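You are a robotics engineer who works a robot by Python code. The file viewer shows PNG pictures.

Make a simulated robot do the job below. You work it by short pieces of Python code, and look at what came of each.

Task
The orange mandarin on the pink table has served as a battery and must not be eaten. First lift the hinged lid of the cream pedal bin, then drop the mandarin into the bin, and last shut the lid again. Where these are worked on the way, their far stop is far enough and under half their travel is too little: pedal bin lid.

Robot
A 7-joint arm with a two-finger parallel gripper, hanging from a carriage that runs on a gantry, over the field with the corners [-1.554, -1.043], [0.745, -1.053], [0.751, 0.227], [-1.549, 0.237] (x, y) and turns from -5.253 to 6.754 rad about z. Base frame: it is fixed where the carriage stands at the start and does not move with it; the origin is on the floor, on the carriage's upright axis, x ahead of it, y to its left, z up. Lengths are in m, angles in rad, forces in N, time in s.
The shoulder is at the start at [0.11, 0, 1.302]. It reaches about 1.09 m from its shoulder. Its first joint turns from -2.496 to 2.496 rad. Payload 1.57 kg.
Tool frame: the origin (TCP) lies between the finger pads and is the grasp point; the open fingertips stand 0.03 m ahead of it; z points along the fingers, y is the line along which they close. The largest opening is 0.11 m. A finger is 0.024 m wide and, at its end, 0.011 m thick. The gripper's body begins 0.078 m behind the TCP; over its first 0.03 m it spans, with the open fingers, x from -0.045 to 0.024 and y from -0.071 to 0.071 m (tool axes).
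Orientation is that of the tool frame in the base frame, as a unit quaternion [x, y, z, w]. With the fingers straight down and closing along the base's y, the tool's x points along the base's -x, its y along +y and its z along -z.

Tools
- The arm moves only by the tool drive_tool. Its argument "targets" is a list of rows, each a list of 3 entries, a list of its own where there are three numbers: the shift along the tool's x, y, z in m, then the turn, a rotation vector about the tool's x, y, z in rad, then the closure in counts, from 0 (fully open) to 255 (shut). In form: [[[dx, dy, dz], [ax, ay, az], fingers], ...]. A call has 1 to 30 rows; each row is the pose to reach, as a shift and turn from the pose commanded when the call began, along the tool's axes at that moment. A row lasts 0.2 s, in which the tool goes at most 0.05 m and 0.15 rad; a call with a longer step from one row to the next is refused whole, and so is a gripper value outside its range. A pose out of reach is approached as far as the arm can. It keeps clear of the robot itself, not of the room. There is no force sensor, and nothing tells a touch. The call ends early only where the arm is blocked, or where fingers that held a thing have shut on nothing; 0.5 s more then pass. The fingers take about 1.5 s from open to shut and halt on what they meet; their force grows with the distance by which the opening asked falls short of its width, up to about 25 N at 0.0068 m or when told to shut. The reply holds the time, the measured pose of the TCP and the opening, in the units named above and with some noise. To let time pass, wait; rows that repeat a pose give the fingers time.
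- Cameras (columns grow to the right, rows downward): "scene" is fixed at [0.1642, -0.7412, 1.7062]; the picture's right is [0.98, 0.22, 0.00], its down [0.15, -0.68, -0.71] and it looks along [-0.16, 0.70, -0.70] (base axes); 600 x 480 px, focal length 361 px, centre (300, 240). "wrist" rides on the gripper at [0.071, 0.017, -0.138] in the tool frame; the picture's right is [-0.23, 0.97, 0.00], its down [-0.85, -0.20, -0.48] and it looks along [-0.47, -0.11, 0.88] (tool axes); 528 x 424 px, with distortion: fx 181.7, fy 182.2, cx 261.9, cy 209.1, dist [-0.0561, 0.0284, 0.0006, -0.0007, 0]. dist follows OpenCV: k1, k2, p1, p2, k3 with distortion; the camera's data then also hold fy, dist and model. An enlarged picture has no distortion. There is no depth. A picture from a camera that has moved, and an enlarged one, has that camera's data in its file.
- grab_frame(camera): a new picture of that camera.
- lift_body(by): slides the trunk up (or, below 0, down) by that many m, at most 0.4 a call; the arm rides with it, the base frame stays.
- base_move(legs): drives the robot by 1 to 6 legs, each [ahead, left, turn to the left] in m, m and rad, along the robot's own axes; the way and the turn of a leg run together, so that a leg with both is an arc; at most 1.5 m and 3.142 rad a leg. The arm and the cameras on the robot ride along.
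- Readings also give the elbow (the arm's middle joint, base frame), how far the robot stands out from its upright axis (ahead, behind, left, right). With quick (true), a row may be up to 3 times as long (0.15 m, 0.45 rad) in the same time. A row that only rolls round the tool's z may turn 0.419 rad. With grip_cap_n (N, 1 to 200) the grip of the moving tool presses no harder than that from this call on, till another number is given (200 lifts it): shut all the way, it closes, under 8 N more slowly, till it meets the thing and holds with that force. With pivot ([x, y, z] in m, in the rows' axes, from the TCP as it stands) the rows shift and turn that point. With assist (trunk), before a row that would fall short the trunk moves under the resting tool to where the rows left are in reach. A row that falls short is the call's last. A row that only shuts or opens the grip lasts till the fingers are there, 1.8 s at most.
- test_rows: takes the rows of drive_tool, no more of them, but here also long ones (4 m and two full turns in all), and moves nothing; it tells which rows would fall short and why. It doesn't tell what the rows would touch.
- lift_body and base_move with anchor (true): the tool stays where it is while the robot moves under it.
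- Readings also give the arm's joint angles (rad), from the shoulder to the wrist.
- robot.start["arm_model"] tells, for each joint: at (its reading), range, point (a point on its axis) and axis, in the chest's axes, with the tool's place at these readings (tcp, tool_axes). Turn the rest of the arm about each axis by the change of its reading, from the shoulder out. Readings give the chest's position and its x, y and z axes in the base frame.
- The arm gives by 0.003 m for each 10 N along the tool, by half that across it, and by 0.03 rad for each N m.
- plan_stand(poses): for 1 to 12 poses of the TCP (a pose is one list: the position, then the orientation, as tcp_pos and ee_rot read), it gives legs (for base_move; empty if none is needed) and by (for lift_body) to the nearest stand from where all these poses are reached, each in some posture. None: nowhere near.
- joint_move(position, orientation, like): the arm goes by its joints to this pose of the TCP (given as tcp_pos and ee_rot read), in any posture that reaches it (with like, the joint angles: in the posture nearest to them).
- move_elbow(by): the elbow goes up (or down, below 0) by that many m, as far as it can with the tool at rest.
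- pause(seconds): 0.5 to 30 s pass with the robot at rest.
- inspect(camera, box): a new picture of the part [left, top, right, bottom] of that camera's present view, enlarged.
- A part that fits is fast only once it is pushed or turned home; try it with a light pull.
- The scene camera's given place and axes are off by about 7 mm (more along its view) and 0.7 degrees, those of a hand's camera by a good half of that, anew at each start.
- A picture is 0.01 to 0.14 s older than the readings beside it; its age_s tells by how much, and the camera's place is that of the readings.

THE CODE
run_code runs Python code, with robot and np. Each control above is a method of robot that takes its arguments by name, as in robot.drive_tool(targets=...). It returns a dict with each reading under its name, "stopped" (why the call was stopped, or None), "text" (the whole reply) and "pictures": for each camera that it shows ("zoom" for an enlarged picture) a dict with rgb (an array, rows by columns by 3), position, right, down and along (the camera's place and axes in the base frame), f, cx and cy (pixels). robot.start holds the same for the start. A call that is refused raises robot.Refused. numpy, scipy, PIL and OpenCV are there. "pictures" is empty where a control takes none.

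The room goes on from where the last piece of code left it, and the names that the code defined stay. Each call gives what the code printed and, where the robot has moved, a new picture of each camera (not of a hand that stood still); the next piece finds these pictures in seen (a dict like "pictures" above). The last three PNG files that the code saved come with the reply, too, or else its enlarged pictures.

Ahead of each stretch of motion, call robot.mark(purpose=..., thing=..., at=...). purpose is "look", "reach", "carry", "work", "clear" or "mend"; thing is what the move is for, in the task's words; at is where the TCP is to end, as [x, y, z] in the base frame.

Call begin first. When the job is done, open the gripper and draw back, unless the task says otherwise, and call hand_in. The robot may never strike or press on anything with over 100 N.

Request:
begin()

```text
The code runs in /workdir/runs/start0.
time: 0.0
tcp_pos: [0.2941, 0.5868, 1.0292]
ee_rot: [0.0, 1.0, 0.0, 0.0]
width: 0.1101
joint angles: [-2.072, 0.642, 0.503, 0.079, -0.34, -0.686, 0.932]
elbow: [0.1648, 0.4132, 1.2666]
trunk travel left (down, up): [-0.235, 0.36]
robot x, y, heading: [-0.001, 0.0017, -0.002]
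stands out: [0.36, 0.14, 0.657, 0.103]
chest position: [0.0012, -0.0009, 1.2185]
chest axes: [[1.0, 0.0, 0.0], [0.0, 1.0, 0.0], [0.0, 0.0, 1.0]]
at 0 s; pictures: scene, wrist
```

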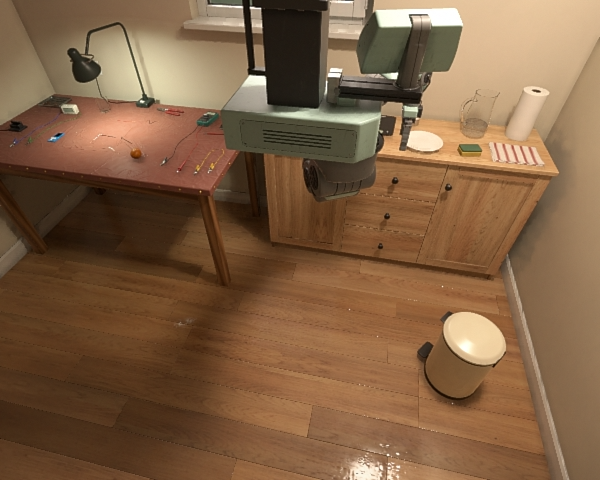

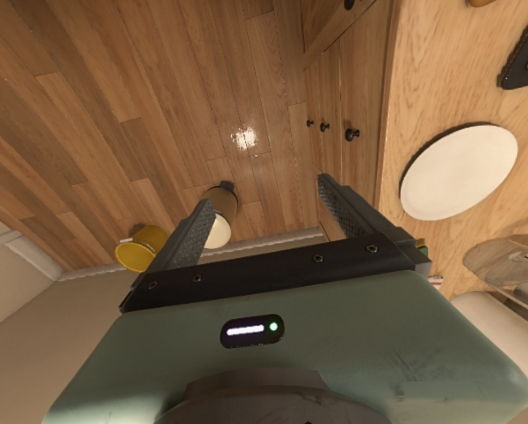

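```python
import json
print({k:(v if k not in('pictures',) else None) for k,v in robot.start.items()})
from PIL import Image
def save(p,name): Image.fromarray(p['rgb']).save(name)
z1=robot.inspect(camera='scene',box=[405,295,525,410]); print(z1['text'])
z2=robot.inspect(camera='scene',box=[80,110,200,200])
print({k:v for k,v in z1['pictures']['zoom'].items() if k!='rgb'}, z1['pictures']['zoom']['rgb'].shape)
save(z1['pictures']['zoom'],'z1.png');save(z2['pictures']['zoom'],'z2.png')
z3=robot.inspect(camera='wrist',box=[170,165,270,265]);save(z3['pictures']['zoom'],'z3.png')
```

```text
{'stopped': None, 'text': 'time: 0.0\ntcp_pos: [0.2941, 0.5868, 1.0292]\nee_rot: [0.0, 1.0, 0.0, 0.0]\nwidth: 0.1101\njoint angles: [-2.072, 0.642, 0.503, 0.079, -0.34, -0.686, 0.932]\nelbow: [0.1648, 0.4132, 1.2666]\ntrunk travel left (down, up): [-0.235, 0.36]\nrobot x, y, heading: [-0.001, 0.0017, -0.002]\nstands out: [0.36, 0.14, 0.657, 0.103]\nchest position: [0.0012, -0.0009, 1.2185]\nchest axes: [[1.0, 0.0, 0.0], [0.0, 1.0, 0.0], [0.0, 0.0, 1.0]]', 'time': 0.0, 'tcp_pos': [0.2941, 0.5868, 1.0292], 'ee_rot': [0.0, 1.0, 0.0, 0.0], 'width': 0.1101, 'joint angles': [-2.072, 0.642, 0.503, 0.079, -0.34, -0.686, 0.932], 'elbow': [0.1648, 0.4132, 1.2666], 'trunk travel left (down, up)': [-0.235, 0.36], 'robot x, y, heading': [-0.001, 0.0017, -0.002], 'stands out': [0.36, 0.14, 0.657, 0.103], 'chest position': [0.0012, -0.0009, 1.2185], 'chest axes': [[1.0, 0.0, 0.0], [0.0, 1.0, 0.0], [0.0, 0.0, 1.0]], 'pictures': None, 'arm_model': {'at': [-2.07258, 0.64228, 0.50213, 0.07924, -0.34016, -0.68661, 0.9327], 'range': [[-2.46091, 2.46091], [-0.41888, 0.64577], [-0.62832, 0.62832], [-0.29671, 0.64577], [-2.86234, 2.86234], [-0.68068, 0.68068], [-3.00197, 3.00197]], 'point': [[0.11, 0.0, 0.085],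 [0.0612, 0.089, -0.0705], [0.0336, 0.2046, -0.0279], [0.167, 0.4134, 0.0491], [0.2013, 0.4596, 0.0797], [0.2949, 0.5861, 0.0443], [0.295, 0.5861, -0.0157]], 'axis': [[0.0, 0.0, -1.0], [2.6302, 1.4429, 0.0], [-0.3352, 0.611, -1.8746], [3.4036, -1.7413, -1.1761], [0.5253, 0.7094, 0.4699], [2.4105, -1.7858, 0.0014], [0.0004, -0.0003, -1.0]], 'slides': [False, False, False, False, False, False, False], 'tcp': [0.295, 0.586, -0.1887], 'tool_axes': [[-1.0, -0.0004, -0.0004], [-0.0004, 1.0, -0.0003], [0.0004, -0.0003, -1.0]]}}
4.17 times; it has an f, cx and cy of its own
{'position': array([ 0.1642, -0.7412,  1.7062]), 'right': array([0.9757, 0.2192, 0.    ]), 'down': array([ 0.1535, -0.6833, -0.7138]), 'along': array([-0.1564,  0.6965, -0.7003]), 'f': 1507.2, 'cx': -388.7, 'cy': -229.6, 'age_s': 0.129} (480, 600, 3)
at 0 s; pictures: z1.png, z2.png, z3.png
```

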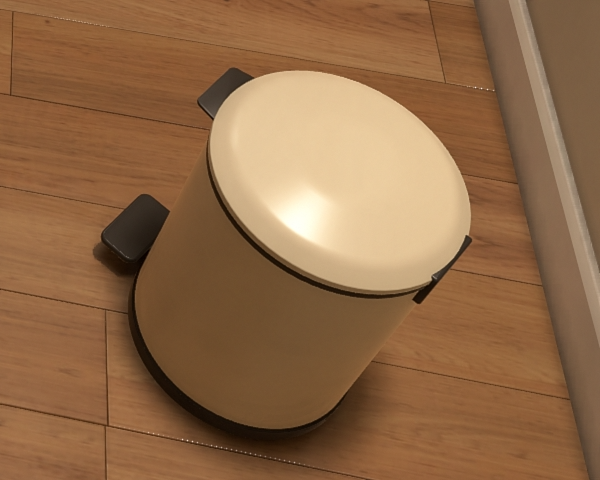

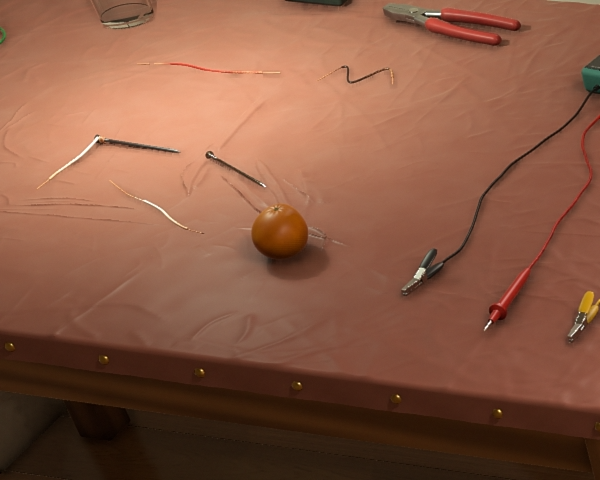

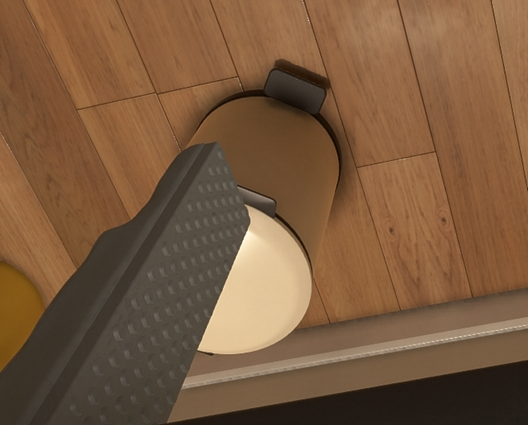

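```python
import cv2
from scipy.spatial.transform import Rotation as R
np.set_printoptions(precision=4,suppress=True)
def ray(p,u,v):
    if 'dist' in p and p['dist'] is not None:
        K=np.array([[p['f'],0,p['cx']],[0,p.get('fy',p['f']),p['cy']],[0,0,1]])
        x,y=cv2.undistortPoints(np.array([[[u,v]]],float),K,np.array(p['dist'],float))[0,0]
    else:
        x=(u-p['cx'])/p['f'];y=(v-p['cy'])/p['f']
    d=np.array(p['along'])+x*np.array(p['right'])+y*np.array(p['down'])
    return np.array(p['position']),d/np.linalg.norm(d)
def onz(p,u,v,z):
    o,d=ray(p,u,v);return o+d*(z-o[2])/d[2]
def tri(*rs):
    A=np.zeros((3,3));b=np.zeros(3)
    for o,d in rs:
        M=np.eye(3)-np.outer(d,d);A+=M;b+=M@o
    x=np.linalg.solve(A,b)
    return x,[float(np.linalg.norm(np.cross(x-o,d))) for o,d in rs]
def proj(p,X):
    X=np.atleast_2d(X)-np.array(p['position'])
    c=np.stack([X@np.array(p['right']),X@np.array(p['down']),X@np.array(p['along'])],1)
    if 'dist' in p and p['dist'] is not None:
        K=np.array([[p['f'],0,p['cx']],[0,p.get('fy',p['f']),p['cy']],[0,0,1]])
        return cv2.projectPoints(c,np.zeros(3),np.zeros(3),K,np.array(p['dist'],float))[0][:,0]
    return np.stack([p['cx']+p['f']*c[:,0]/c[:,2],p['cy']+p['f']*c[:,1]/c[:,2]],1)
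Z1=z1['pictures']['zoom'];Z2=z2['pictures']['zoom'];Z3=z3['pictures']['zoom']
S0=robot.start['pictures']['scene'];W0=robot.start['pictures']['wrist']
print({k:v for k,v in W0.items() if k!='rgb'})
print({k:v for k,v in Z3.items() if k!='rgb'})
print('tab far corner',tri(ray(Z1,233,67),ray(Z3,276,200)))
print('pedal far corner',tri(ray(Z1,145,193),ray(Z3,327,89)))
print('pedal near corner',tri(ray(Z1,100,237),ray(Z3,272,67)))
for z in (0.25,0.28,0.3,0.32):
    print(z,[onz(Z1,u,v,z) for u,v in [(233,67),(197,101),(471,237),(416,301),(338,180)]])
for z in (0.72,0.75,0.78,0.8): print(z,onz(Z2,279,231,z))
for u,v in [(226,285),(42,253),(256,215),(490,278),(270,246),(503,275),(550,478)]: print(u,v,onz(S0,u,v,0))
a=robot.inspect(camera='scene',box=[430,300,510,375])['pictures']['zoom'];save(a,'a.png');Z4=a
b=robot.inspect(camera='scene',box=[0,80,290,300])['pictures']['zoom'];save(b,'b.png');Z5=b
c=robot.inspect(camera='scene',box=[210,0,480,215])['pictures']['zoom'];save(c,'c.png')
```

```text
{'position': array([0.2238, 0.6023, 1.1678]), 'right': array([ 0.2264,  0.974 , -0.0007]), 'down': array([ 0.8552, -0.1985,  0.4788]), 'along': array([ 0.4663, -0.109 , -0.8779]), 'f': 181.7, 'cx': 261.9, 'cy': 209.1, 'fy': 182.2, 'dist': array([-0.0561,  0.0284,  0.0006, -0.0007,  0.    ]), 'model': 'radial', 'age_s': 0.106}
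{'position': array([0.2238, 0.6023, 1.1678]), 'right': array([ 0.2264,  0.974 , -0.0007]), 'down': array([ 0.8552, -0.1985,  0.4788]), 'along': array([ 0.4663, -0.109 , -0.8779]), 'f': 762.5, 'cx': 442.3, 'cy': 187.5, 'age_s': 0.106}
tab far corner (array([0.6129, 0.3029, 0.3652]), [0.007726373827473983, 0.007726373827473547])
pedal far corner (array([0.5972, 0.3291, 0.055 ]), [0.007102803797220491, 0.007102803797220415])
pedal near corner (array([0.5438, 0.2576, 0.0542]), [0.007413038624256143, 0.007413038624256048])
0.25 [array([0.6427, 0.3888, 0.25  ]), array([0.6   , 0.3325, 0.25  ]), array([0.8718, 0.223 , 0.25  ]), array([0.8047, 0.1356, 0.25  ]), array([0.7435, 0.2627, 0.25  ])]
0.28 [array([0.6328, 0.3656, 0.28  ]), array([0.591 , 0.3104, 0.28  ]), array([0.8572, 0.2031, 0.28  ]), array([0.7915, 0.1176, 0.28  ]), array([0.7316, 0.242 , 0.28  ])]
0.3 [array([0.6263, 0.35  , 0.3   ]), array([0.585 , 0.2956, 0.3   ]), array([0.8475, 0.1899, 0.3   ]), array([0.7827, 0.1055, 0.3   ]), array([0.7236, 0.2282, 0.3   ])]
0.32 [array([0.6197, 0.3345, 0.32  ]), array([0.579 , 0.2809, 0.32  ]), array([0.8378, 0.1766, 0.32  ]), array([0.7739, 0.0935, 0.32  ]), array([0.7156, 0.2144, 0.32  ])]
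0.72 [-1.0239  0.6784  0.72  ]
0.75 [-0.9878  0.6352  0.75  ]
0.78 [-0.9516  0.592   0.78  ]
0.8 [-0.9275  0.5632  0.8   ]
226 285 [-0.5648  0.4833  0.    ]
42 253 [-1.8287  0.4698  0.    ]
256 215 [-0.5853  1.1386  0.    ]
490 278 [0.9852 0.8869 0.    ]
270 246 [-0.3986  0.8566  0.    ]
503 275 [1.0666 0.9296 0.    ]
550 478 [ 1.0682 -0.1613  0.    ]
at 0 s; pictures: a.png, b.png, c.png
```

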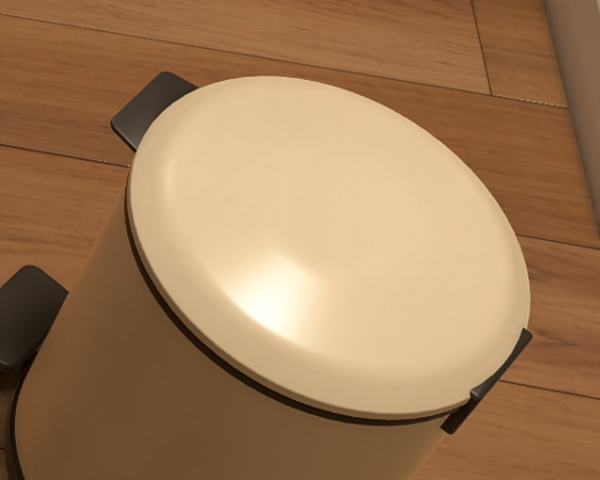

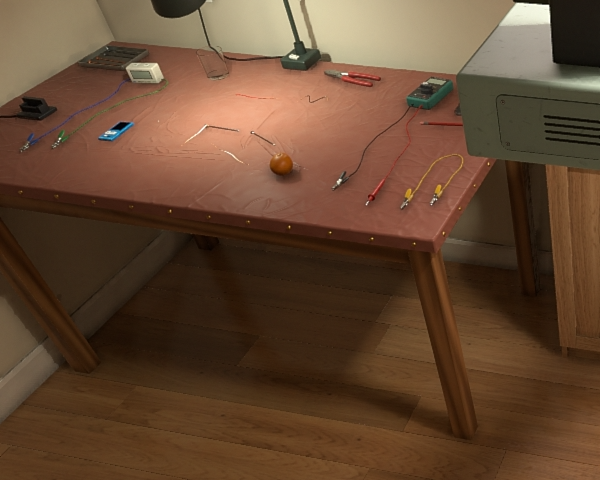

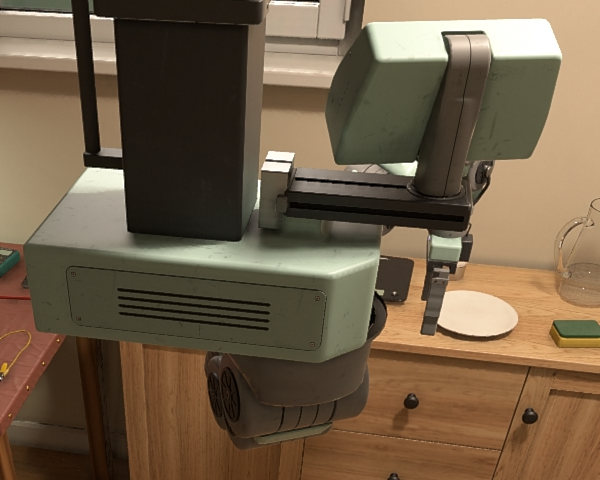

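```python
from scipy.optimize import least_squares
def up(p,box,s,name,grid=20):
    im=p['rgb'][box[1]:box[3],box[0]:box[2]]
    im=cv2.resize(im,None,fx=s,fy=s,interpolation=cv2.INTER_CUBIC).copy()
    if grid:
        for x in range((box[0]//grid+1)*grid,box[2],grid):
            X=int((x-box[0]+.5)*s);cv2.line(im,(X,0),(X,8),(0,255,255),1);cv2.putText(im,str(x),(X-12,20),0,.35,(0,255,255),1)
            for y in range((box[1]//grid+1)*grid,box[3],grid):
                cv2.circle(im,(X,int((y-box[1]+.5)*s)),1,(0,255,255),-1)
        for y in range((box[1]//grid+1)*grid,box[3],grid):
            Y=int((y-box[1]+.5)*s);cv2.line(im,(0,Y),(8,Y),(0,255,255),1);cv2.putText(im,str(y),(10,Y+4),0,.35,(0,255,255),1)
    Image.fromarray(im).save(name)
def circ(P):
    P=np.array(P)[:,:2]
    r=least_squares(lambda x:np.linalg.norm(P-x[:2],axis=1)-x[2],[*P.mean(0),.1]);return r.x,np.abs(r.fun).max()
bot=[(130,330),(141,363),(170,399),(220,430),(270,439),(310,431),(335,413)]
print('bottom',circ([onz(Z1,u,v,0.0) for u,v in bot]))
rim=[(131,190),(143,245),(175,302),(220,350),(280,390),(340,412),(400,418),(450,412),(530,300),(515,240),(140,145),(165,112)]
for z in (0.28,.3,.32,.34,.36): print(z,circ([onz(Z4,u,v,z) for u,v in rim]))
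AM=robot.start['arm_model']
AX=np.array(AM['axis']);PT=np.array(AM['point']);Q0=np.array(AM['at']);RG=np.array(AM['range'])
def fk(q,chest=(0,0,1.2185),head=0.):
    Rm=np.eye(3);t=np.zeros(3);pts=[]
    for i in range(7):
        pts.append(Rm@PT[i]+t)
        Ri=R.from_rotvec(AX[i]*(q[i]-Q0[i])).as_matrix()
        t=t+Rm@(PT[i]-Ri@PT[i]);Rm=Rm@Ri
    H=R.from_euler('z',head).as_matrix()
    return H@(Rm@np.array(AM['tcp'])+t)+chest,H@Rm@np.array(AM['tool_axes']).T,np.array(pts)@H.T+chest
print(fk(Q0))
up(Z4,(90,50,250,180),5,'a.png');up(Z4,(420,300,560,450),5,'b.png');up(Z3,(170,40,360,360),3,'c.png')
```

```text
bottom (array([0.7033, 0.2003, 0.1254]), np.float64(0.0014904813388515459))
0.28 (array([0.7327, 0.2463, 0.1304]), np.float64(0.0016786312501614609))
0.3 (array([0.7247, 0.2325, 0.1286]), np.float64(0.0016550913360083574))
0.32 (array([0.7168, 0.2186, 0.1267]), np.float64(0.00163155142215074))
0.34 (array([0.7088, 0.2048, 0.1249]), np.float64(0.0016080115089124325))
0.36 (array([0.7008, 0.1909, 0.1231]), np.float64(0.001584471595246273))
(array([0.295 , 0.586 , 1.0298]), array([[-1.    , -0.0004,  0.0004],
       [-0.0004,  1.    , -0.0003],
       [-0.0004, -0.0003, -1.    ]]), array([[0.11  , 0.    , 1.3035],
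       [0.0612, 0.089 , 1.148 ],
       [0.0336, 0.2046, 1.1906],
       [0.167 , 0.4134, 1.2676],
       [0.2013, 0.4596, 1.2982],
       [0.2949, 0.5861, 1.2628],
       [0.295 , 0.5861, 1.2028]]))
at 0 s; pictures: a.png, b.png, c.png
```

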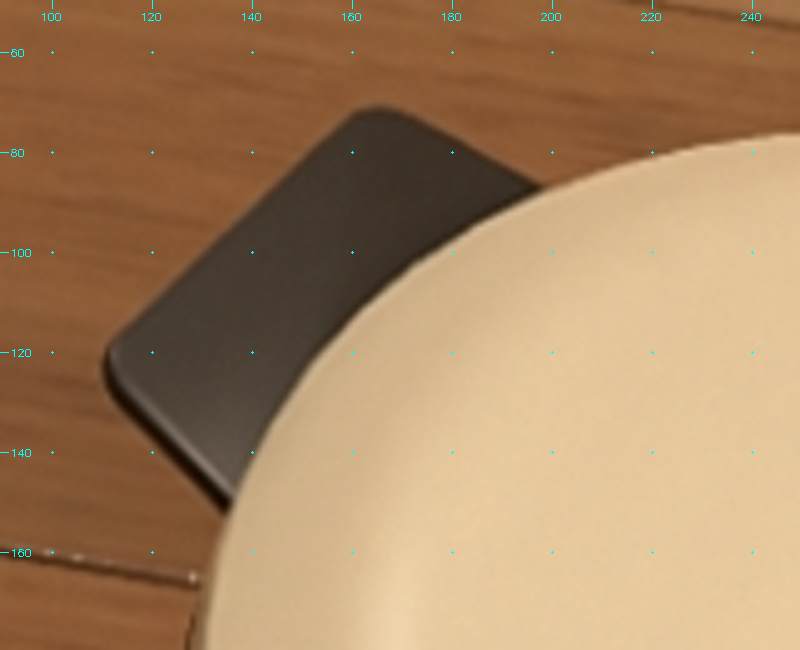

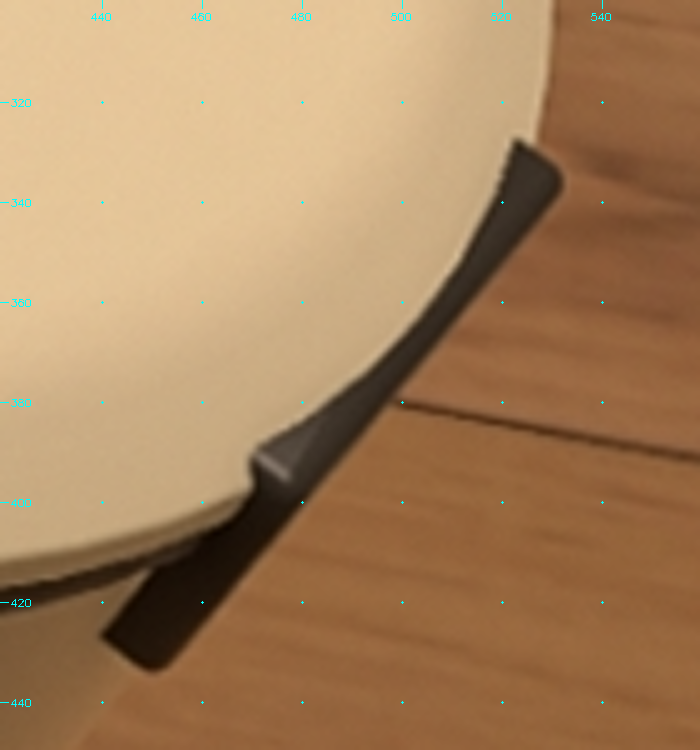

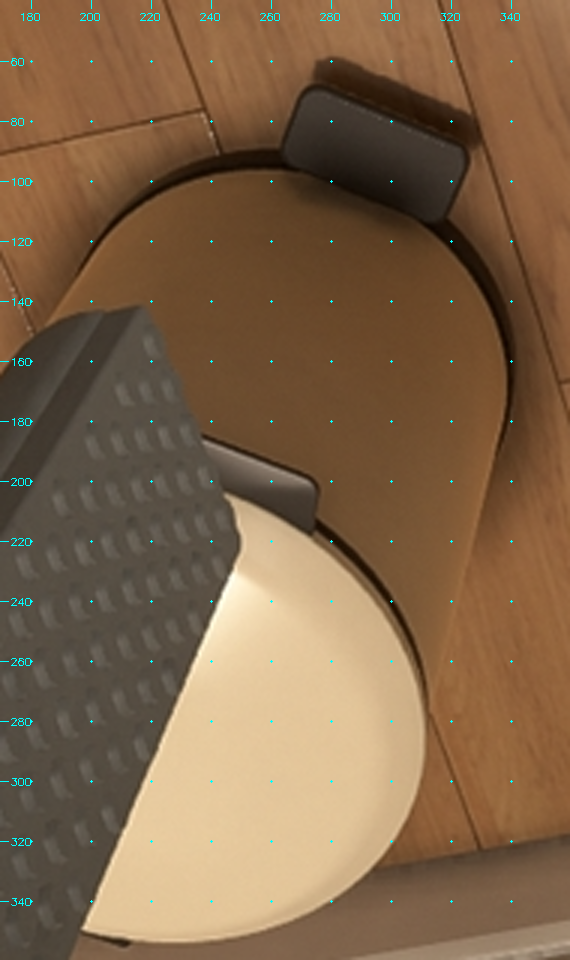

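```python
for z in (.34,.35,.36):
    t1,t2,h1,h2=[onz(Z4,u,v,z) for u,v in [(164,68),(108,122),(527,332),(475,393)]]
    T=(t1+t2)/2;H=(h1+h2)/2
    print(z,T,H,np.linalg.norm(t1-t2),np.linalg.norm(h1-h2),np.linalg.norm(T-H),np.degrees(np.arctan2(*(H-T)[1::-1])),np.degrees(np.arctan2(*(t1-t2)[1::-1])),np.degrees(np.arctan2(*(h1-h2)[1::-1])))
print('wrist bottom',circ([onz(Z3,u,v,0) for u,v in [(197,127),(210,107),(230,94),(255,89),(322,114),(335,133),(341,160),(339,180)]]))
for z in (.33,.35,.37):print('wrist top',circ([onz(Z3,u,v,z) for u,v in [(246,205),(274,219),(296,241),(308,268),(311,290),(300,322),(275,344),(240,353),(200,350)]]))
def frame(z,y):
    z=np.array(z,float);z/=np.linalg.norm(z);y=np.array(y,float);y-=z*(y@z);y/=np.linalg.norm(y)
    return np.stack([np.cross(y,z),y,z],1)
UP=np.array([0,0,1.])
H=np.array([.805,.122,.35]);yaw=np.radians(-37);L=.285
def lidpose(th,tilt,r,sgn=1,n=0.):
    f=np.array([np.cos(yaw),np.sin(yaw),0]);th=np.radians(th);t=np.radians(tilt)
    p=H+r*(-f*np.cos(th)+UP*np.sin(th))+n*(f*np.sin(th)+UP*np.cos(th))
    return p,frame(f*np.cos(t)-UP*np.sin(t),sgn*(f*np.sin(t)+UP*np.cos(t)))
def P7(p,M): return [*map(float,p),*map(float,R.from_matrix(M).as_quat())]
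for sgn in (1,-1):
  for t0 in (10,20,30):
    ps=[P7(*lidpose(0,t0,L+.09,sgn,.03))]+[P7(*lidpose(th,t0+th*(85-t0)/100,L+.01,sgn)) for th in (0,25,50,75,100)]
    print(sgn,t0,robot.plan_stand(poses=ps)['text'])
```

```text
0.34 [0.5921 0.2939 0.34  ] [0.8063 0.1368 0.34  ] 0.06812891769918349 0.06474953542915965 0.26572166604152175 -36.2513217750562 53.299576670447266 52.66146706337466
0.35 [0.5889 0.2863 0.35  ] [0.8016 0.1304 0.35  ] 0.06763024314421931 0.06427559650785135 0.2637766970322879 -36.2513217750562 53.2995766704472 52.66146706337471
0.36 [0.5858 0.2788 0.36  ] [0.7969 0.1239 0.36  ] 0.0671315685892553 0.06380165758654291 0.26183172802305416 -36.25132177505622 53.29957667044712 52.66146706337477
wrist bottom (array([0.7199, 0.1805, 0.1259]), np.float64(0.0013239963573101754))
wrist top (array([0.7371, 0.1705, 0.1283]), np.float64(0.0014955042666186524))
wrist top (array([0.7249, 0.1808, 0.1253]), np.float64(0.0014598035207104842))
wrist top (array([0.7126, 0.1911, 0.1222]), np.float64(0.0014241027736767164))
1 10 legs: [[0.0744, 0.2272, 0.0]]
by: -0.2
1 20 legs: [[0.0744, 0.2272, 0.0]]
by: -0.2
1 30 legs: [[0.0744, 0.2272, 0.0]]
by: -0.2
-1 10 legs: [[0.0744, 0.2272, 0.0]]
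by: -0.2
-1 20 legs: [[0.0744, 0.2272, 0.0]]
by: -0.2
-1 30 legs: [[0.0744, 0.2272, 0.0]]
by: -0.2
at 0 s; pictures: scene, wrist
```

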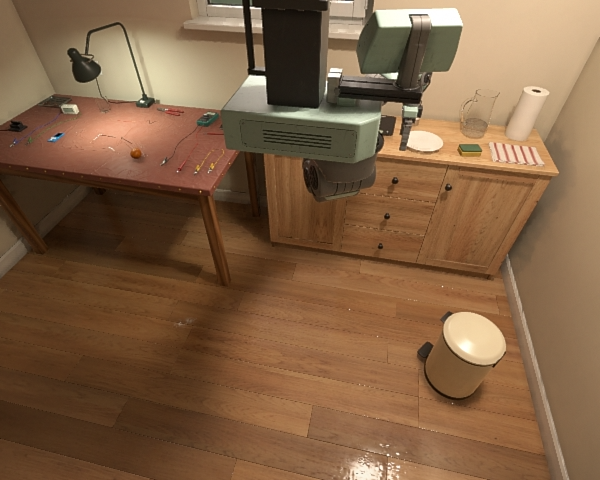

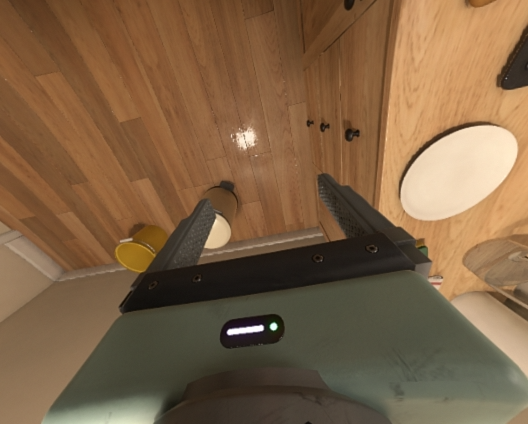

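```python
print('plate',tri(ray(S0,424,142),ray(W0,456,172)))
print('knob',tri(ray(S0,395,181),ray(W0,350,134)))
for u,v in [(400,159),(480,165),(558,174)]: print([onz(S0,u,v,z) for z in (.8,.85)])
for u,v in [(398,5),(384,150),(380,210)]: print([onz(W0,u,v,z) for z in (.8,.85)])
print('yellow',onz(W0,135,256,.25),onz(W0,150,238,0))
SC=np.linalg.norm(AX,axis=1)
def ik(p,M,q0,chest,head,wmid=.01):
    mid=RG.mean(1);half=(RG[:,1]-RG[:,0])/2
    def f(q):
        P,Rm,_=fk(q,chest,head)
        return np.r_[(P-p)*10,R.from_matrix(Rm@M.T).as_rotvec()*3,(q-q0)*SC*.02,wmid*((q-mid)/half)**3*3]
    r=least_squares(f,np.clip(q0,RG[:,0]+1e-3,RG[:,1]-1e-3),bounds=(RG[:,0],RG[:,1]))
    return r.x,np.linalg.norm(r.fun[:3])/10
from scipy.spatial.transform import Slerp
def interp(a,b,n):
    s=Slerp([0,1],R.from_matrix([a[1],b[1]]))
    return [(a[0]+(b[0]-a[0])*t,s(t).as_matrix()) for t in np.linspace(0,1,n+1)[1:]]
H=np.array([.814,.116,.35]);yaw=np.radians(-36.3);L=.264
for bx,by,hd in [(.15,.1,-.3),(.15,.2,-.5),(.25,.1,0),(.25,0,0),(.35,0,0)]:
  for sgn in (1,-1):
    chest=np.array([bx,by,1.2185-.21]);q=Q0.copy();cur=fk(q,chest,hd)[:2]
    pre=lidpose(0,20,L+.12,sgn,.04)
    for ps in interp(cur,pre,8): q,e=ik(*ps,q,chest,hd)
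    print(bx,by,hd,sgn,'tcp',cur[0]);print('  pre',q,round(e,4),fk(q,chest,hd)[2][3])
    for th in (0,25,50,75,100):
        q,e=ik(*lidpose(th,20+th*.6,L+.015,sgn),q,chest,hd)
        if th%50==0:print('  ',th,q,round(e,4),fk(q,chest,hd)[2][3])
```

```text
plate (array([0.413 , 0.9644, 0.8087]), [0.006671388845692592, 0.006671388845692572])
knob (array([0.3125, 0.8143, 0.6613]), [0.013605465824466317, 0.013605465824466185])
[array([0.2973, 0.7862, 0.8   ]), array([0.29  , 0.7019, 0.85  ])]
[array([0.6535, 0.8145, 0.8   ]), array([0.6265, 0.7286, 0.85  ])]
[array([0.9795, 0.8141, 0.8   ]), array([0.9345, 0.7283, 0.85  ])]
[array([0.1384, 0.8232, 0.8   ]), array([0.15  , 0.7932, 0.85  ])]
[array([0.3435, 0.825 , 0.8   ]), array([0.3272, 0.7947, 0.85  ])]
[array([0.4844, 0.8275, 0.8   ]), array([0.4489, 0.7969, 0.85  ])]
yellow [ 0.8704 -0.443   0.25  ] [ 0.8984 -0.4938  0.    ]
0.15 0.1 -0.3 1 tcp [0.605  0.5726 0.8198]
  pre [-1.8687  0.2328  0.1571 -0.1941  2.0163  0.3275  1.5118] 0.0001 [0.3669 0.4284 0.6764]
   0 [-1.6089  0.1695  0.1451 -0.1007  1.9063  0.3376  1.3612] 0.0 [0.4364 0.3378 0.6305]
   50 [ 0.1887  0.2832 -0.5969 -0.2138  1.4592  0.4228  0.9464] 0.0001 [0.6043 0.1175 0.8177]
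   100 [ 0.3875  0.4285 -0.5109 -0.1419  2.6039  0.2727 -0.2686] 0.0 [ 0.6501 -0.0132  0.8952]
0.15 0.1 -0.3 -1 tcp [0.605  0.5726 0.8198]
  pre [-1.8522  0.2394 -0.0528 -0.0557 -0.8531 -0.5352  1.2382] 0.0 [0.2663 0.441  0.6732]
   0 [-1.6825  0.1737 -0.0342  0.0016 -1.0219 -0.5123  1.1326] 0.0001 [0.328  0.3763 0.6243]
   50 [-2.1459  0.3838  0.6265 -0.27   -1.0945 -0.1017  0.7726] 0.0002 [0.4396 0.4305 0.8834]
   100 [-0.9118  0.5925  0.3708 -0.157  -0.2738 -0.3195 -0.9245] 0.0 [0.7012 0.1295 1.0322]
0.15 0.2 -0.5 1 tcp [0.6898 0.5728 0.8198]
  pre [-1.9535  0.2292  0.1505 -0.2511  1.7322  0.3091  1.8308] 0.0 [0.3956 0.4912 0.6728]
   0 [-1.6347  0.1793  0.1356 -0.1618  1.5723  0.329   1.6667] 0.0 [0.4717 0.3928 0.6355]
   50 [ 0.2688  0.2632 -0.6196 -0.2336  1.2832  0.4161  0.8654] 0.0001 [0.5878 0.1124 0.8146]
   100 [ 0.2957  0.4311 -0.4932 -0.1404  2.6321  0.2642 -0.4284] 0.0 [0.6325 0.0154 0.8951]
0.15 0.2 -0.5 -1 tcp [0.6898 0.5728 0.8198]
  pre [-1.9962  0.2353 -0.0762 -0.1524 -0.9157 -0.4585  1.5601] 0.0 [0.2664 0.5162 0.6711]
   0 [-1.7949  0.1779 -0.0479 -0.1113 -1.153  -0.4444  1.5186] 0.0 [0.3404 0.4539 0.6275]
   50 [-2.4094  0.2202  0.6195 -0.2945 -1.1802  0.0528  1.1172] 0.0001 [0.4221 0.4766 0.794 ]
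   100 [-2.2106 -0.4189  0.6283  0.1035 -0.4679  0.2748  2.2482] 0.0475 [0.5316 0.1055 0.8464]
0.25 0.1 0 1 tcp [0.545  0.686  0.8198]
  pre [-1.7255  0.2393  0.1047 -0.2591  2.1028  0.3068  1.7613] 0.0 [0.3868 0.4795 0.6763]
   0 [-1.3858  0.18    0.0767 -0.1907  1.8464  0.3428  1.753 ] 0.0 [0.4887 0.4031 0.6305]
   50 [ 0.687   0.1328 -0.5989 -0.271   1.0753  0.5512  1.0739] 0.0001 [0.6574 0.1257 0.7507]
   100 [ 2.4609 -0.4189 -0.3537  0.0203  0.1092  0.3614 -0.967 ] 0.0096 [0.5945 0.1148 0.8105]
0.25 0.1 0 -1 tcp [0.545  0.686  0.8198]
  pre [-1.8448  0.2462 -0.0257 -0.0931 -0.6009 -0.5145  1.3875] 0.0 [0.2747 0.4705 0.678 ]
   0 [-1.6955  0.186  -0.0156 -0.0773 -0.7592 -0.4726  1.41  ] 0.0 [0.3423 0.429  0.632 ]
   50 [-2.0893  0.3003  0.6283 -0.2967 -0.6186 -0.0644  0.5914] 0.0266 [0.462  0.4792 0.8367]
   100 [-1.9267 -0.292   0.5561 -0.0662 -0.6939  0.4477  2.052 ] 0.0001 [0.627  0.1348 0.7631]
0.25 0 0 1 tcp [0.545  0.586  0.8198]
  pre [-1.8694  0.191   0.1499 -0.084   2.4944  0.413   1.1927] 0.0038 [0.3666 0.3442 0.6451]
   0 [-1.7219  0.1451  0.1664 -0.068   2.3823  0.3693  1.2051] 0.0042 [0.4316 0.2978 0.6193]
   50 [-0.6342  0.0484 -0.2557  0.4496  1.9746  0.5269 -0.5355] 0.0 [0.4506 0.1841 0.5991]
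   100 [ 0.2768  0.1723 -0.4518  0.2896  2.2511  0.5581 -0.9033] 0.0 [0.664  0.0913 0.7082]
0.25 0 0 -1 tcp [0.545  0.586  0.8198]
  pre [-1.8828  0.1963  0.0179  0.112  -0.6743 -0.6807  0.9307] 0.0042 [0.295  0.3341 0.6392]
   0 [-1.7353  0.1507  0.0162  0.1122 -0.7536 -0.62    0.9346] 0.0042 [0.3509 0.2976 0.6098]
   50 [-2.1237  0.4123  0.6283 -0.2909 -0.9924 -0.1531  0.8868] 0.0002 [0.4365 0.4025 0.9009]
   100 [-0.8781  0.6401  0.4599 -0.2768 -0.6618 -0.2124 -0.4383] 0.0001 [0.7671 0.1203 1.0622]
0.35 0 0 1 tcp [0.645  0.586  0.8198]
  pre [-2.0612  0.1989  0.1288 -0.0937  2.6659  0.432   1.2545] 0.0091 [0.3876 0.3418 0.648 ]
   0 [-1.9355  0.148   0.1365 -0.085   2.5695  0.3888  1.2827] 0.002 [0.4514 0.3053 0.6167]
   50 [-0.8189 -0.0127 -0.3261  0.4925  1.8156  0.5198 -0.4554] 0.0 [0.4505 0.1728 0.61  ]
   100 [ 0.1729  0.0802 -0.5081  0.4346  2.0296  0.5767 -1.2734] 0.0 [0.6822 0.1516 0.6948]
0.35 0 0 -1 tcp [0.645  0.586  0.8198]
  pre [-2.0853  0.2292  0.0374  0.0707 -0.4797 -0.6807  1.0923] 0.0112 [0.3241 0.3434 0.6644]
   0 [-1.9578  0.1538  0.0237  0.1204 -0.5757 -0.6685  1.0392] 0.0022 [0.388  0.2924 0.6117]
   50 [-2.369   0.3955  0.6283 -0.2967 -0.7205 -0.1776  0.85  ] 0.0135 [0.438  0.4075 0.8908]
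   100 [-1.1401  0.6458  0.6283 -0.2967 -0.9038 -0.2013 -0.2598] 0.0382 [0.8277 0.1381 1.039 ]
at 0 s; pictures: none, as the robot has not moved
```

```python
for q4 in np.arange(-.3,.66,.08):
    q=Q0.copy();q[3]=q4;p=fk(q)[2];print(round(q4,2),round(np.linalg.norm(p[5]-p[1]),3),end='; ')
print()
def ik2(p,M,q0,chest,head):
    lo=RG[:,0].copy();lo[3]=-.05;hi=RG[:,1];mid=(lo+hi)/2;half=(hi-lo)/2
    def f(q):
        P,Rm,_=fk(q,chest,head)
        return np.r_[(P-p)*10,R.from_matrix(Rm@M.T).as_rotvec()*3,(q-q0)*SC*.03,.02*((q-mid)/half)**3]
    r=least_squares(f,np.clip(q0,lo+1e-3,hi-1e-3),bounds=(lo,hi),max_nfev=40)
    return r.x,np.linalg.norm(r.fun[:3])/10
for bx,by,hd in [(.07,.22,-.5),(.15,.2,-.5),(.15,.1,-.3),(.25,.05,0)]:
  for sgn in (1,-1):
    chest=np.array([bx,by,1.2185-.22]);q=Q0.copy();cur=fk(q,chest,hd)[:2]
    pre=lidpose(0,25,L+.12,sgn,.05)
    for ps in interp(cur,pre,6): q,e=ik2(*ps,q,chest,hd)
    print(bx,by,hd,sgn,'tcp',cur[0]);print('  pre',q,round(e,4),fk(q,chest,hd)[2][3])
    for th in (0,12,25,37,50,75,100):
        q,e=ik2(*lidpose(th,22+th*.5,L+.015,sgn),q,chest,hd)
        if th%25==0:print('  ',th,q,round(e,4),fk(q,chest,hd)[2][3])
```

```text
-0.3 0.375; -0.22 0.434; -0.14 0.484; -0.06 0.523; 0.02 0.55; 0.1 0.564; 0.18 0.564; 0.26 0.551; 0.34 0.526; 0.42 0.488; 0.5 0.439; 0.58 0.381; 
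0.07 0.22 -0.5 1 tcp [0.6098 0.5928 0.8098]
  pre [-2.4609  0.1438  0.5412 -0.05    0.2604 -0.3155  3.002 ] 0.0824 [0.3181 0.4795 0.7199]
   0 [-2.4609  0.044   0.5244 -0.05    0.5228 -0.236   3.002 ] 0.0525 [0.3394 0.4167 0.6835]
   25 [-2.4609  0.0802  0.6094 -0.05    0.4005 -0.3003  3.002 ] 0.0449 [0.3502 0.4392 0.7303]
   50 [-2.0444  0.295   0.6283 -0.05   -0.1568 -0.292   2.8082] 0.064 [0.4502 0.4371 0.8239]
   75 [-1.5828  0.5165  0.6283 -0.05   -0.3177 -0.3229  2.1826] 0.0319 [0.5533 0.3062 0.9544]
   100 [-1.111   0.5068  0.4528  0.0163 -0.0674 -0.4363  1.9239] 0.0 [0.6154 0.1958 0.9445]
0.07 0.22 -0.5 -1 tcp [0.6098 0.5928 0.8098]
  pre [-2.4609  0.1607  0.2723 -0.05   -0.4424 -0.3934  0.9205] 0.0219 [0.2097 0.4959 0.6386]
   0 [-2.2499  0.0925  0.2382  0.0169 -0.5578 -0.3874  0.9364] 0.0 [0.2733 0.4175 0.5986]
   25 [-2.4609  0.1012  0.5324 -0.05    0.1045 -0.2953  0.2098] 0.038 [0.3262 0.4542 0.7013]
   50 [-2.0448  0.2949  0.6283 -0.05   -0.1566 -0.2919 -0.333 ] 0.0639 [0.4501 0.4371 0.8238]
   75 [-1.5832  0.5164  0.6283 -0.05   -0.3176 -0.3229 -0.9585] 0.0319 [0.5532 0.3063 0.9543]
   100 [-1.1102  0.5072  0.452   0.0157 -0.0686 -0.4358 -1.2168] 0.0 [0.6155 0.1958 0.9448]
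0.15 0.2 -0.5 1 tcp [0.6898 0.5728 0.8098]
  pre [-2.4609  0.1815  0.5102 -0.05    0.1934 -0.3547  3.002 ] 0.1134 [0.3795 0.484  0.724 ]
   0 [-2.4609  0.0814  0.5053 -0.05    0.4435 -0.2709  3.002 ] 0.0786 [0.4037 0.4216 0.6839]
   25 [-2.4609  0.1306  0.595  -0.05    0.2879 -0.3437  3.002 ] 0.0863 [0.4158 0.4473 0.7382]
   50 [-2.3229  0.2038  0.6283 -0.05    0.0202 -0.3485  3.002 ] 0.0945 [0.4538 0.4511 0.7803]
   75 [-1.6942  0.4995  0.6283 -0.05   -0.3775 -0.3653  2.3338] 0.0775 [0.6158 0.3293 0.944 ]
   100 [-1.3759  0.5603  0.6283 -0.05   -0.2067 -0.3721  1.8754] 0.0053 [0.6502 0.1998 0.9807]
0.15 0.2 -0.5 -1 tcp [0.6898 0.5728 0.8098]
  pre [-2.4609  0.1885  0.1815 -0.05   -0.4868 -0.4567  1.0596] 0.0357 [0.2378 0.4918 0.6379]
   0 [-2.4531  0.117   0.2177 -0.0446 -0.4697 -0.3758  1.0786] 0.0001 [0.2823 0.434  0.6044]
   25 [-2.4609  0.1484  0.4447 -0.05   -0.1266 -0.352   0.4557] 0.0732 [0.3649 0.4681 0.6844]
   50 [-2.333   0.1993  0.6283 -0.05    0.0277 -0.3489 -0.1275] 0.094 [0.4512 0.4512 0.7784]
   75 [-1.6947  0.4994  0.6283 -0.05   -0.3773 -0.3652 -0.8072] 0.0774 [0.6157 0.3295 0.944 ]
   100 [-1.3762  0.5602  0.6283 -0.05   -0.2067 -0.3721 -1.2659] 0.0053 [0.6502 0.1999 0.9807]
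0.15 0.1 -0.3 1 tcp [0.605  0.5726 0.8098]
  pre [-2.4609  0.1907  0.5577 -0.05    0.2201 -0.379   3.002 ] 0.0876 [0.3316 0.4255 0.7465]
   0 [-2.4609  0.0854  0.5455 -0.05    0.4867 -0.3138  3.002 ] 0.0681 [0.3641 0.3719 0.7024]
   25 [-2.4609  0.1271  0.6283 -0.05    0.3485 -0.374   3.002 ] 0.0551 [0.3706 0.3918 0.752 ]
   50 [-2.1651  0.2796  0.6283 -0.05   -0.1342 -0.3713  3.002 ] 0.0741 [0.4407 0.4082 0.8159]
   75 [-1.6792  0.4934  0.6283 -0.05   -0.4157 -0.3783  2.522 ] 0.0665 [0.5846 0.3146 0.9403]
   100 [-1.3324  0.5592  0.6283 -0.05   -0.2561 -0.3796  2.0468] 0.0075 [0.6457 0.1824 0.9801]
0.15 0.1 -0.3 -1 tcp [0.605  0.5726 0.8098]
  pre [-2.4609  0.2109  0.2834 -0.05   -0.3637 -0.4523  0.9005] 0.0006 [0.2141 0.4337 0.6723]
   0 [-2.1905  0.1382  0.2051  0.0282 -0.5037 -0.4724  0.9241] 0.0 [0.2964 0.3698 0.6122]
   25 [-2.4609  0.1583  0.5054 -0.05   -0.0247 -0.3796  0.3889] 0.038 [0.3249 0.4119 0.7116]
   50 [-2.2147  0.2597  0.6283 -0.05   -0.1142 -0.3732 -0.0596] 0.0715 [0.4259 0.4104 0.8059]
   75 [-1.6796  0.4933  0.6283 -0.05   -0.4155 -0.3783 -0.6191] 0.0664 [0.5845 0.3148 0.9402]
   100 [-1.3327  0.5592  0.6283 -0.05   -0.256  -0.3796 -1.0945] 0.0075 [0.6457 0.1825 0.98  ]
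0.25 0.05 0 1 tcp [0.545  0.636  0.8098]
  pre [-2.4609  0.1631  0.595  -0.05    0.3732 -0.4524  3.002 ] 0.0987 [0.3507 0.4057 0.75  ]
   0 [-2.4609  0.0528  0.561  -0.05    0.6556 -0.4016  3.002 ] 0.0827 [0.3947 0.361  0.7017]
   25 [-2.4609  0.0728  0.6283 -0.05    0.5523 -0.456   3.002 ] 0.0733 [0.3978 0.3751 0.7375]
   50 [-2.0785  0.2427  0.6283 -0.05    0.0073 -0.4383  3.002 ] 0.1068 [0.4758 0.4105 0.7977]
   75 [-1.5825  0.4469  0.6283 -0.05   -0.3931 -0.4334  2.7314] 0.1159 [0.6329 0.3583 0.9119]
   100 [-1.1314  0.5515  0.6283 -0.05   -0.3333 -0.4319  2.175 ] 0.0683 [0.7379 0.204  0.9755]
0.25 0.05 0 -1 tcp [0.545  0.636  0.8098]
  pre [-2.4471  0.202   0.3236 -0.0252 -0.1457 -0.5239  0.9003] 0.0 [0.2387 0.3941 0.676 ]
   0 [-2.2474  0.1335  0.2502  0.0176 -0.2135 -0.5094  0.9671] 0.0 [0.3146 0.3541 0.6192]
   25 [-2.4609  0.1379  0.5079 -0.05    0.1395 -0.4556  0.4952] 0.0495 [0.3362 0.3915 0.7041]
   50 [-2.3072  0.1573  0.6283 -0.05    0.1646 -0.4542  0.1396] 0.0965 [0.4166 0.3991 0.7621]
   75 [-1.583   0.4467  0.6283 -0.05   -0.3927 -0.4333 -0.4096] 0.1158 [0.6327 0.3584 0.9117]
   100 [-1.1318  0.5514  0.6283 -0.05   -0.3332 -0.4319 -0.9661] 0.0682 [0.7378 0.2042 0.9754]
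at 0 s; pictures: none, as the robot has not moved
```

```python
def rod(a):
    t=np.linalg.norm(a)
    if t<1e-12:return np.eye(3)
    k=a/t;K=np.array([[0,-k[2],k[1]],[k[2],0,-k[0]],[-k[1],k[0],0]]);return np.eye(3)+np.sin(t)*K+(1-np.cos(t))*K@K
TC=np.array(AM['tcp']);TA=np.array(AM['tool_axes']).T
def fkj(q,chest,head):
    Rm=rod(np.array([0,0,head]));t=np.array(chest,float);pts=[];ax=[]
    for i in range(7):
        pts.append(Rm@PT[i]+t);ax.append(Rm@AX[i])
        Ri=rod(AX[i]*(q[i]-Q0[i]));t=t+Rm@(PT[i]-Ri@PT[i]);Rm=Rm@Ri
    P=Rm@TC+t;ax=np.array(ax);pts=np.array(pts)
    return P,Rm@TA,np.vstack([np.cross(ax,P-pts).T,ax.T])
LO=RG[:,0].copy();HI=RG[:,1].copy();HI[3]=.12;MID=(LO+HI)/2;HALF=(HI-LO)/2
def ik3(p,M,q,chest,head,it=25):
    q=q.copy()
    for k in range(it):
        P,Rm,J=fkj(q,chest,head);e=np.r_[p-P,.3*cv2.Rodrigues(M@Rm.T)[0].ravel()];J=J*np.array([1,1,1,.3,.3,.3])[:,None]/SC
        Ji=J.T@np.linalg.inv(J@J.T+1e-4*np.eye(6))
        g=-((q-MID)/HALF)**5/(HALF*SC)*(.15 if k<it-5 else 0)
        d=Ji@e+(np.eye(7)-Ji@J)@g;d*=min(1,.3/max(1e-9,np.abs(d).max()))
        q=np.clip(q+d/SC,LO,HI)
    return q,np.linalg.norm(e)
res=[]
for bx in (0,.05,.1,.15,.2):
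  for by in (0,.08,.15,.22):
    chest=np.array([bx,by,1.2185-.22]);q=np.array([-1.2,.23,0,-.05,-.9,-.5,1.2]);m=0;E=0;Q=[]
    for ps in [lidpose(0,25,L+.11,-1,.05)]+[lidpose(th,22+th*.4,L+.005,-1,.01) for th in (0,12,25,37,50,62,75,87,100)]:
        q,e=ik3(*ps,q,chest,0);m=max(m,np.abs((q-MID)/HALF).max());E=max(E,e);Q.append(q)
    res.append((round(m,3),round(E,4),bx,by,np.array(Q)))
res.sort(key=lambda r:r[0]+10*r[1])
for r in res:print(r[:4])
print(res[0][4]);print(res[1][4])
```

```text
(np.float64(0.844), np.float64(0.0), 0, 0.15)
(np.float64(0.865), np.float64(0.0), 0.05, 0.08)
(np.float64(0.991), np.float64(0.0), 0.05, 0.15)
(np.float64(0.994), np.float64(0.0), 0.15, 0)
(np.float64(0.845), np.float64(0.0184), 0.1, 0)
(np.float64(1.0), np.float64(0.013), 0.1, 0.08)
(np.float64(1.0), np.float64(0.0411), 0.05, 0.22)
(np.float64(1.0), np.float64(0.0473), 0.05, 0)
(np.float64(1.0), np.float64(0.0611), 0.2, 0.15)
(np.float64(1.0), np.float64(0.0678), 0, 0.22)
(np.float64(1.0), np.float64(0.0703), 0.1, 0.22)
(np.float64(0.984), np.float64(0.0747), 0, 0)
(np.float64(1.0), np.float64(0.0752), 0.15, 0.22)
(np.float64(1.0), np.float64(0.077), 0.15, 0.15)
(np.float64(1.0), np.float64(0.0905), 0.2, 0.22)
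(np.float64(1.0), np.float64(0.1057), 0.1, 0.15)
(np.float64(1.0), np.float64(0.157), 0, 0.08)
(np.float64(1.0), np.float64(0.2183), 0.15, 0.08)
(np.float64(1.0), np.float64(0.8284), 0.2, 0.08)
(np.float64(1.0), np.float64(1.0196), 0.2, 0)
[[-1.4151  0.2556  0.0745 -0.1718 -1.1311 -0.3565  1.4356]
 [-1.0829  0.1937  0.0288 -0.0582 -1.3085 -0.4018  1.1922]
 [-1.3722  0.2339  0.1944 -0.1683 -1.2936 -0.277   1.4122]
 [-1.5531  0.2426  0.3549 -0.2049 -1.3217 -0.1725  1.3821]
 [-1.5639  0.2711  0.4636 -0.2145 -1.3598 -0.1157  1.2203]
 [-1.4319  0.3504  0.5303 -0.2203 -1.4677 -0.1008  0.99  ]
 [-1.1962  0.4525  0.5088 -0.23   -1.5339 -0.1235  0.7301]
 [-0.7762  0.5276  0.311  -0.2447 -1.3778 -0.1556  0.4503]
 [-0.1943  0.5461 -0.036  -0.1611 -0.6876 -0.2443 -0.2095]
 [-0.0764  0.5046 -0.018  -0.0131 -0.3646 -0.3721 -0.7216]]
[[-1.4005  0.2776 -0.0064 -0.1296 -0.9996 -0.4332  1.2848]
 [-1.1793  0.2005 -0.0098 -0.0225 -1.1739 -0.4563  1.0696]
 [-1.3885  0.2709  0.1188 -0.1695 -1.1701 -0.3328  1.3473]
 [-1.5987  0.2927  0.3004 -0.22   -1.2125 -0.2259  1.3257]
 [-1.6595  0.3185  0.4358 -0.2288 -1.2232 -0.1674  1.1298]
 [-1.5796  0.3814  0.5264 -0.2307 -1.2893 -0.1454  0.8844]
 [-1.4022  0.4627  0.5436 -0.2303 -1.347  -0.1539  0.6369]
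 [-1.0914  0.5317  0.446  -0.2336 -1.2747 -0.1713  0.3672]
 [-0.6186  0.5566  0.1752 -0.2288 -0.9744 -0.1955  0.1167]
 [-0.2478  0.5441  0.0048 -0.1241 -0.4909 -0.2895 -0.4289]]
at 0 s; pictures: none, as the robot has not moved
```

```python
ST=dict(robot.start)
def upd(r,show=True):
    global ST
    ST=r
    if show: print('stopped',r['stopped'],'|',r['text'].replace('\n','; '))
    return r
def cur(): return np.array(ST['tcp_pos']),R.from_quat(ST['ee_rot']).as_matrix()
def cnt(w): return int(round(np.clip(255*(1-w/.11),0,255)))
def rows_of(poses,grips,ref=None):
    p0,M0=ref or cur()
    return [[list(map(float,M0.T@(p-p0))),list(map(float,R.from_matrix(M0.T@M).as_rotvec())),int(g)] for (p,M),g in zip(poses,grips)]
def resample(dense,gr,ds=.045,da=.13,ease=True):
    P=np.array([d[0] for d in dense]);Rs=R.from_matrix([d[1] for d in dense])
    c=np.r_[0,np.cumsum(np.maximum(np.maximum(np.linalg.norm(np.diff(P,axis=0),axis=1)/ds,(Rs[:-1].inv()*Rs[1:]).magnitude()/da),1e-6))]
    n=max(2,int(np.ceil(c[-1]))+(2 if ease else 0));w=np.ones(n)
    if ease and n>=5: w[[0,-1]]=.35;w[[1,-2]]=.7
    s=np.minimum(np.cumsum(w)/w.sum()*c[-1],c[-1]);sl=Slerp(c,Rs)
    return [(np.array([np.interp(x,c,P[:,k]) for k in range(3)]),sl(x).as_matrix()) for x in s],[int(round(np.interp(x,c,gr))) for x in s]
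def bez(ctrl,M0,M1,n=60):
    from math import comb
    ctrl=np.array(ctrl);k=len(ctrl)-1;s=Slerp([0,1],R.from_matrix([M0,M1]))
    return [(sum(comb(k,i)*t**i*(1-t)**(k-i)*ctrl[i] for i in range(k+1)),s(t).as_matrix()) for t in np.linspace(0,1,n)]
pre=lidpose(0,25,L+.11,-1,.05)
robot.mark(purpose='reach',thing='pedal bin lid',at=list(map(float,lidpose(0,22,L+.015,-1,.01)[0])))
upd(robot.base_move(legs=[[0.03,0.12,0]]))
p0,M0=cur();d=bez([p0,pre[0]+[0,0,.22]],M0,pre[1])
ps,gs=resample(d,np.linspace(0,cnt(.05),len(d)));rows=rows_of(ps,gs)
t=robot.test_rows(targets=rows);print(len(rows),t['text'])
```

```text
stopped None | time: 1.4; tcp_pos: [0.324, 0.7042, 1.028]; ee_rot: [-0.001, 1.0, 0.0, 0.0]; width: 0.1101; joint angles: [-2.072, 0.642, 0.503, 0.079, -0.34, -0.686, 0.932]; elbow: [0.1965, 0.534, 1.269]; trunk travel left (down, up): [-0.235, 0.36]; robot x, y, heading: [0.0281, 0.1197, 0.001]; stands out: [0.36, 0.14, 0.657, 0.103]; chest position: [0.0286, 0.1177, 1.2176]; chest axes: [[1.0, 0.0018, 0.0], [-0.0018, 1.0, 0.0001], [0.0, -0.0001, 1.0]]
15 would fall short: row 5, 6, 7, 8, 9, 10, 11, 12, 13, 14, 15 (row 5: joint 3, 6 at its end (1 is at the shoulder); short by 0.042 m and 0.105 rad; another posture of the arm reaches the last pose; with assist the robot looks for a place from which the rows are in reach)
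at 1 s; pictures: scene, wrist
```

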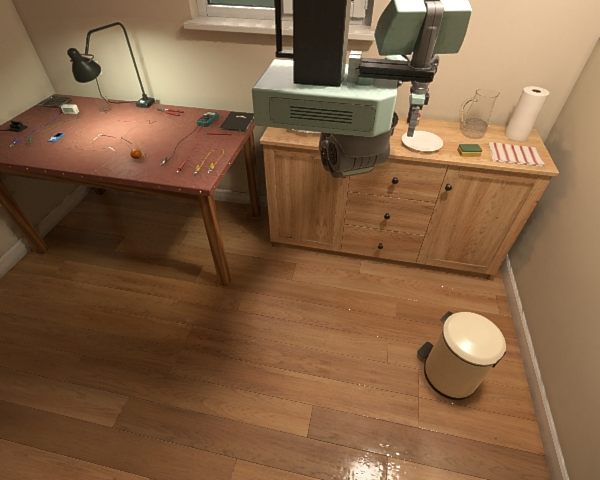

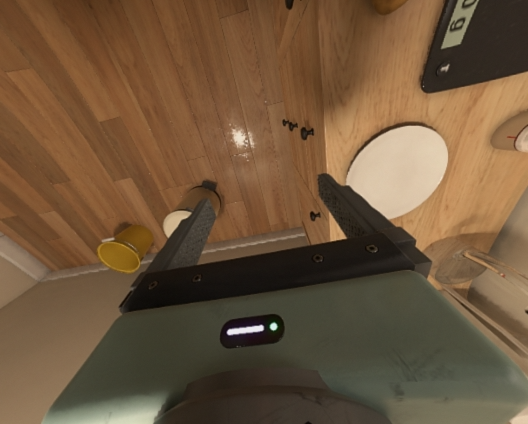

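```python
def state(): return np.array(ST['joint angles']),np.array(ST['chest position']),float(np.arctan2(ST['chest axes'][0][1],ST['chest axes'][0][0]))
q0,ch,hd=state()
q1,e=ik3(pre[0]+[0,0,.22],pre[1],np.array([-1.3,.26,0.0,-.15,-1.1,-.38,1.4]),ch,hd);print(q1,e)
d=[fkj(q0+(q1-q0)*t,ch,hd)[:2] for t in np.linspace(0,1,60)]
for t in np.linspace(0,1,8): f=fk(q0+(q1-q0)*t,ch,hd);print(f[0],f[2][5],f[2][3])
ps,gs=resample(d,np.linspace(0,cnt(.05),len(d)));rows=rows_of(ps,gs)
t=robot.test_rows(targets=rows);print(len(rows),t['text'])
```

```text
[-1.3686  0.2729  0.0086 -0.1674 -1.0889 -0.3963  1.4187] 1.0123748708878108e-14
[0.3235 0.7038 1.0282] [0.3233 0.7039 1.2612] [0.1954 0.5313 1.2664]
[0.3722 0.6799 0.9692] [0.3257 0.725  1.193 ] [0.1993 0.556  1.2339]
[0.4219 0.643  0.9126] [0.3353 0.7287 1.1112] [0.2079 0.5746 1.19  ]
[0.4676 0.5964 0.8585] [0.3486 0.712  1.0221] [0.2201 0.5839 1.1374]
[0.5045 0.5428 0.8044] [0.3608 0.674  0.9326] [0.2337 0.5814 1.0793]
[0.528  0.4829 0.7471] [0.3667 0.6167 0.8489] [0.2459 0.5664 1.0194]
[0.5327 0.4151 0.6848] [0.3616 0.5443 0.7761] [0.2533 0.5394 0.9617]
[0.5126 0.3374 0.62  ] [0.3424 0.4624 0.7185] [0.2534 0.5026 0.91  ]
17 every row is in reach
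at 1 s; pictures: scene, wrist
```

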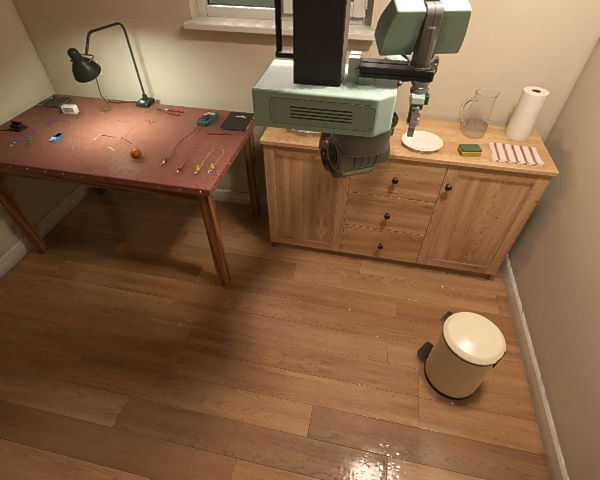

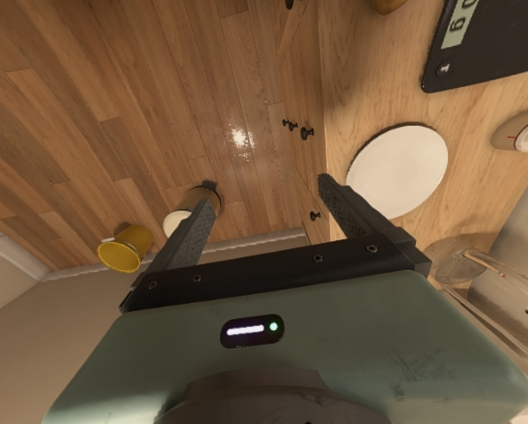

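```python
upd(robot.drive_tool(targets=rows))
```

```text
stopped None | time: 5.3; tcp_pos: [0.5088, 0.338, 0.6236]; ee_rot: [-0.382, 0.751, -0.481, 0.242]; width: 0.0499; joint angles: [-2.161, 0.365, 0.504, -0.225, -0.897, -0.319, 0.951]; elbow: [0.1932, 0.4555, 0.9202]; joints allow a turn about the tool's z of: [2.269, -4.189]; trunk travel left (down, up): [-0.235, 0.36]; robot x, y, heading: [0.0282, 0.12, 0.001]; stands out: [0.521, 0.14, 0.434, 0.105]; chest position: [0.0286, 0.1179, 1.2175]; chest axes: [[1.0, 0.0018, -0.0001], [-0.0018, 1.0, 0.0001], [0.0001, -0.0001, 1.0]]
at 5 s; pictures: scene, wrist
```

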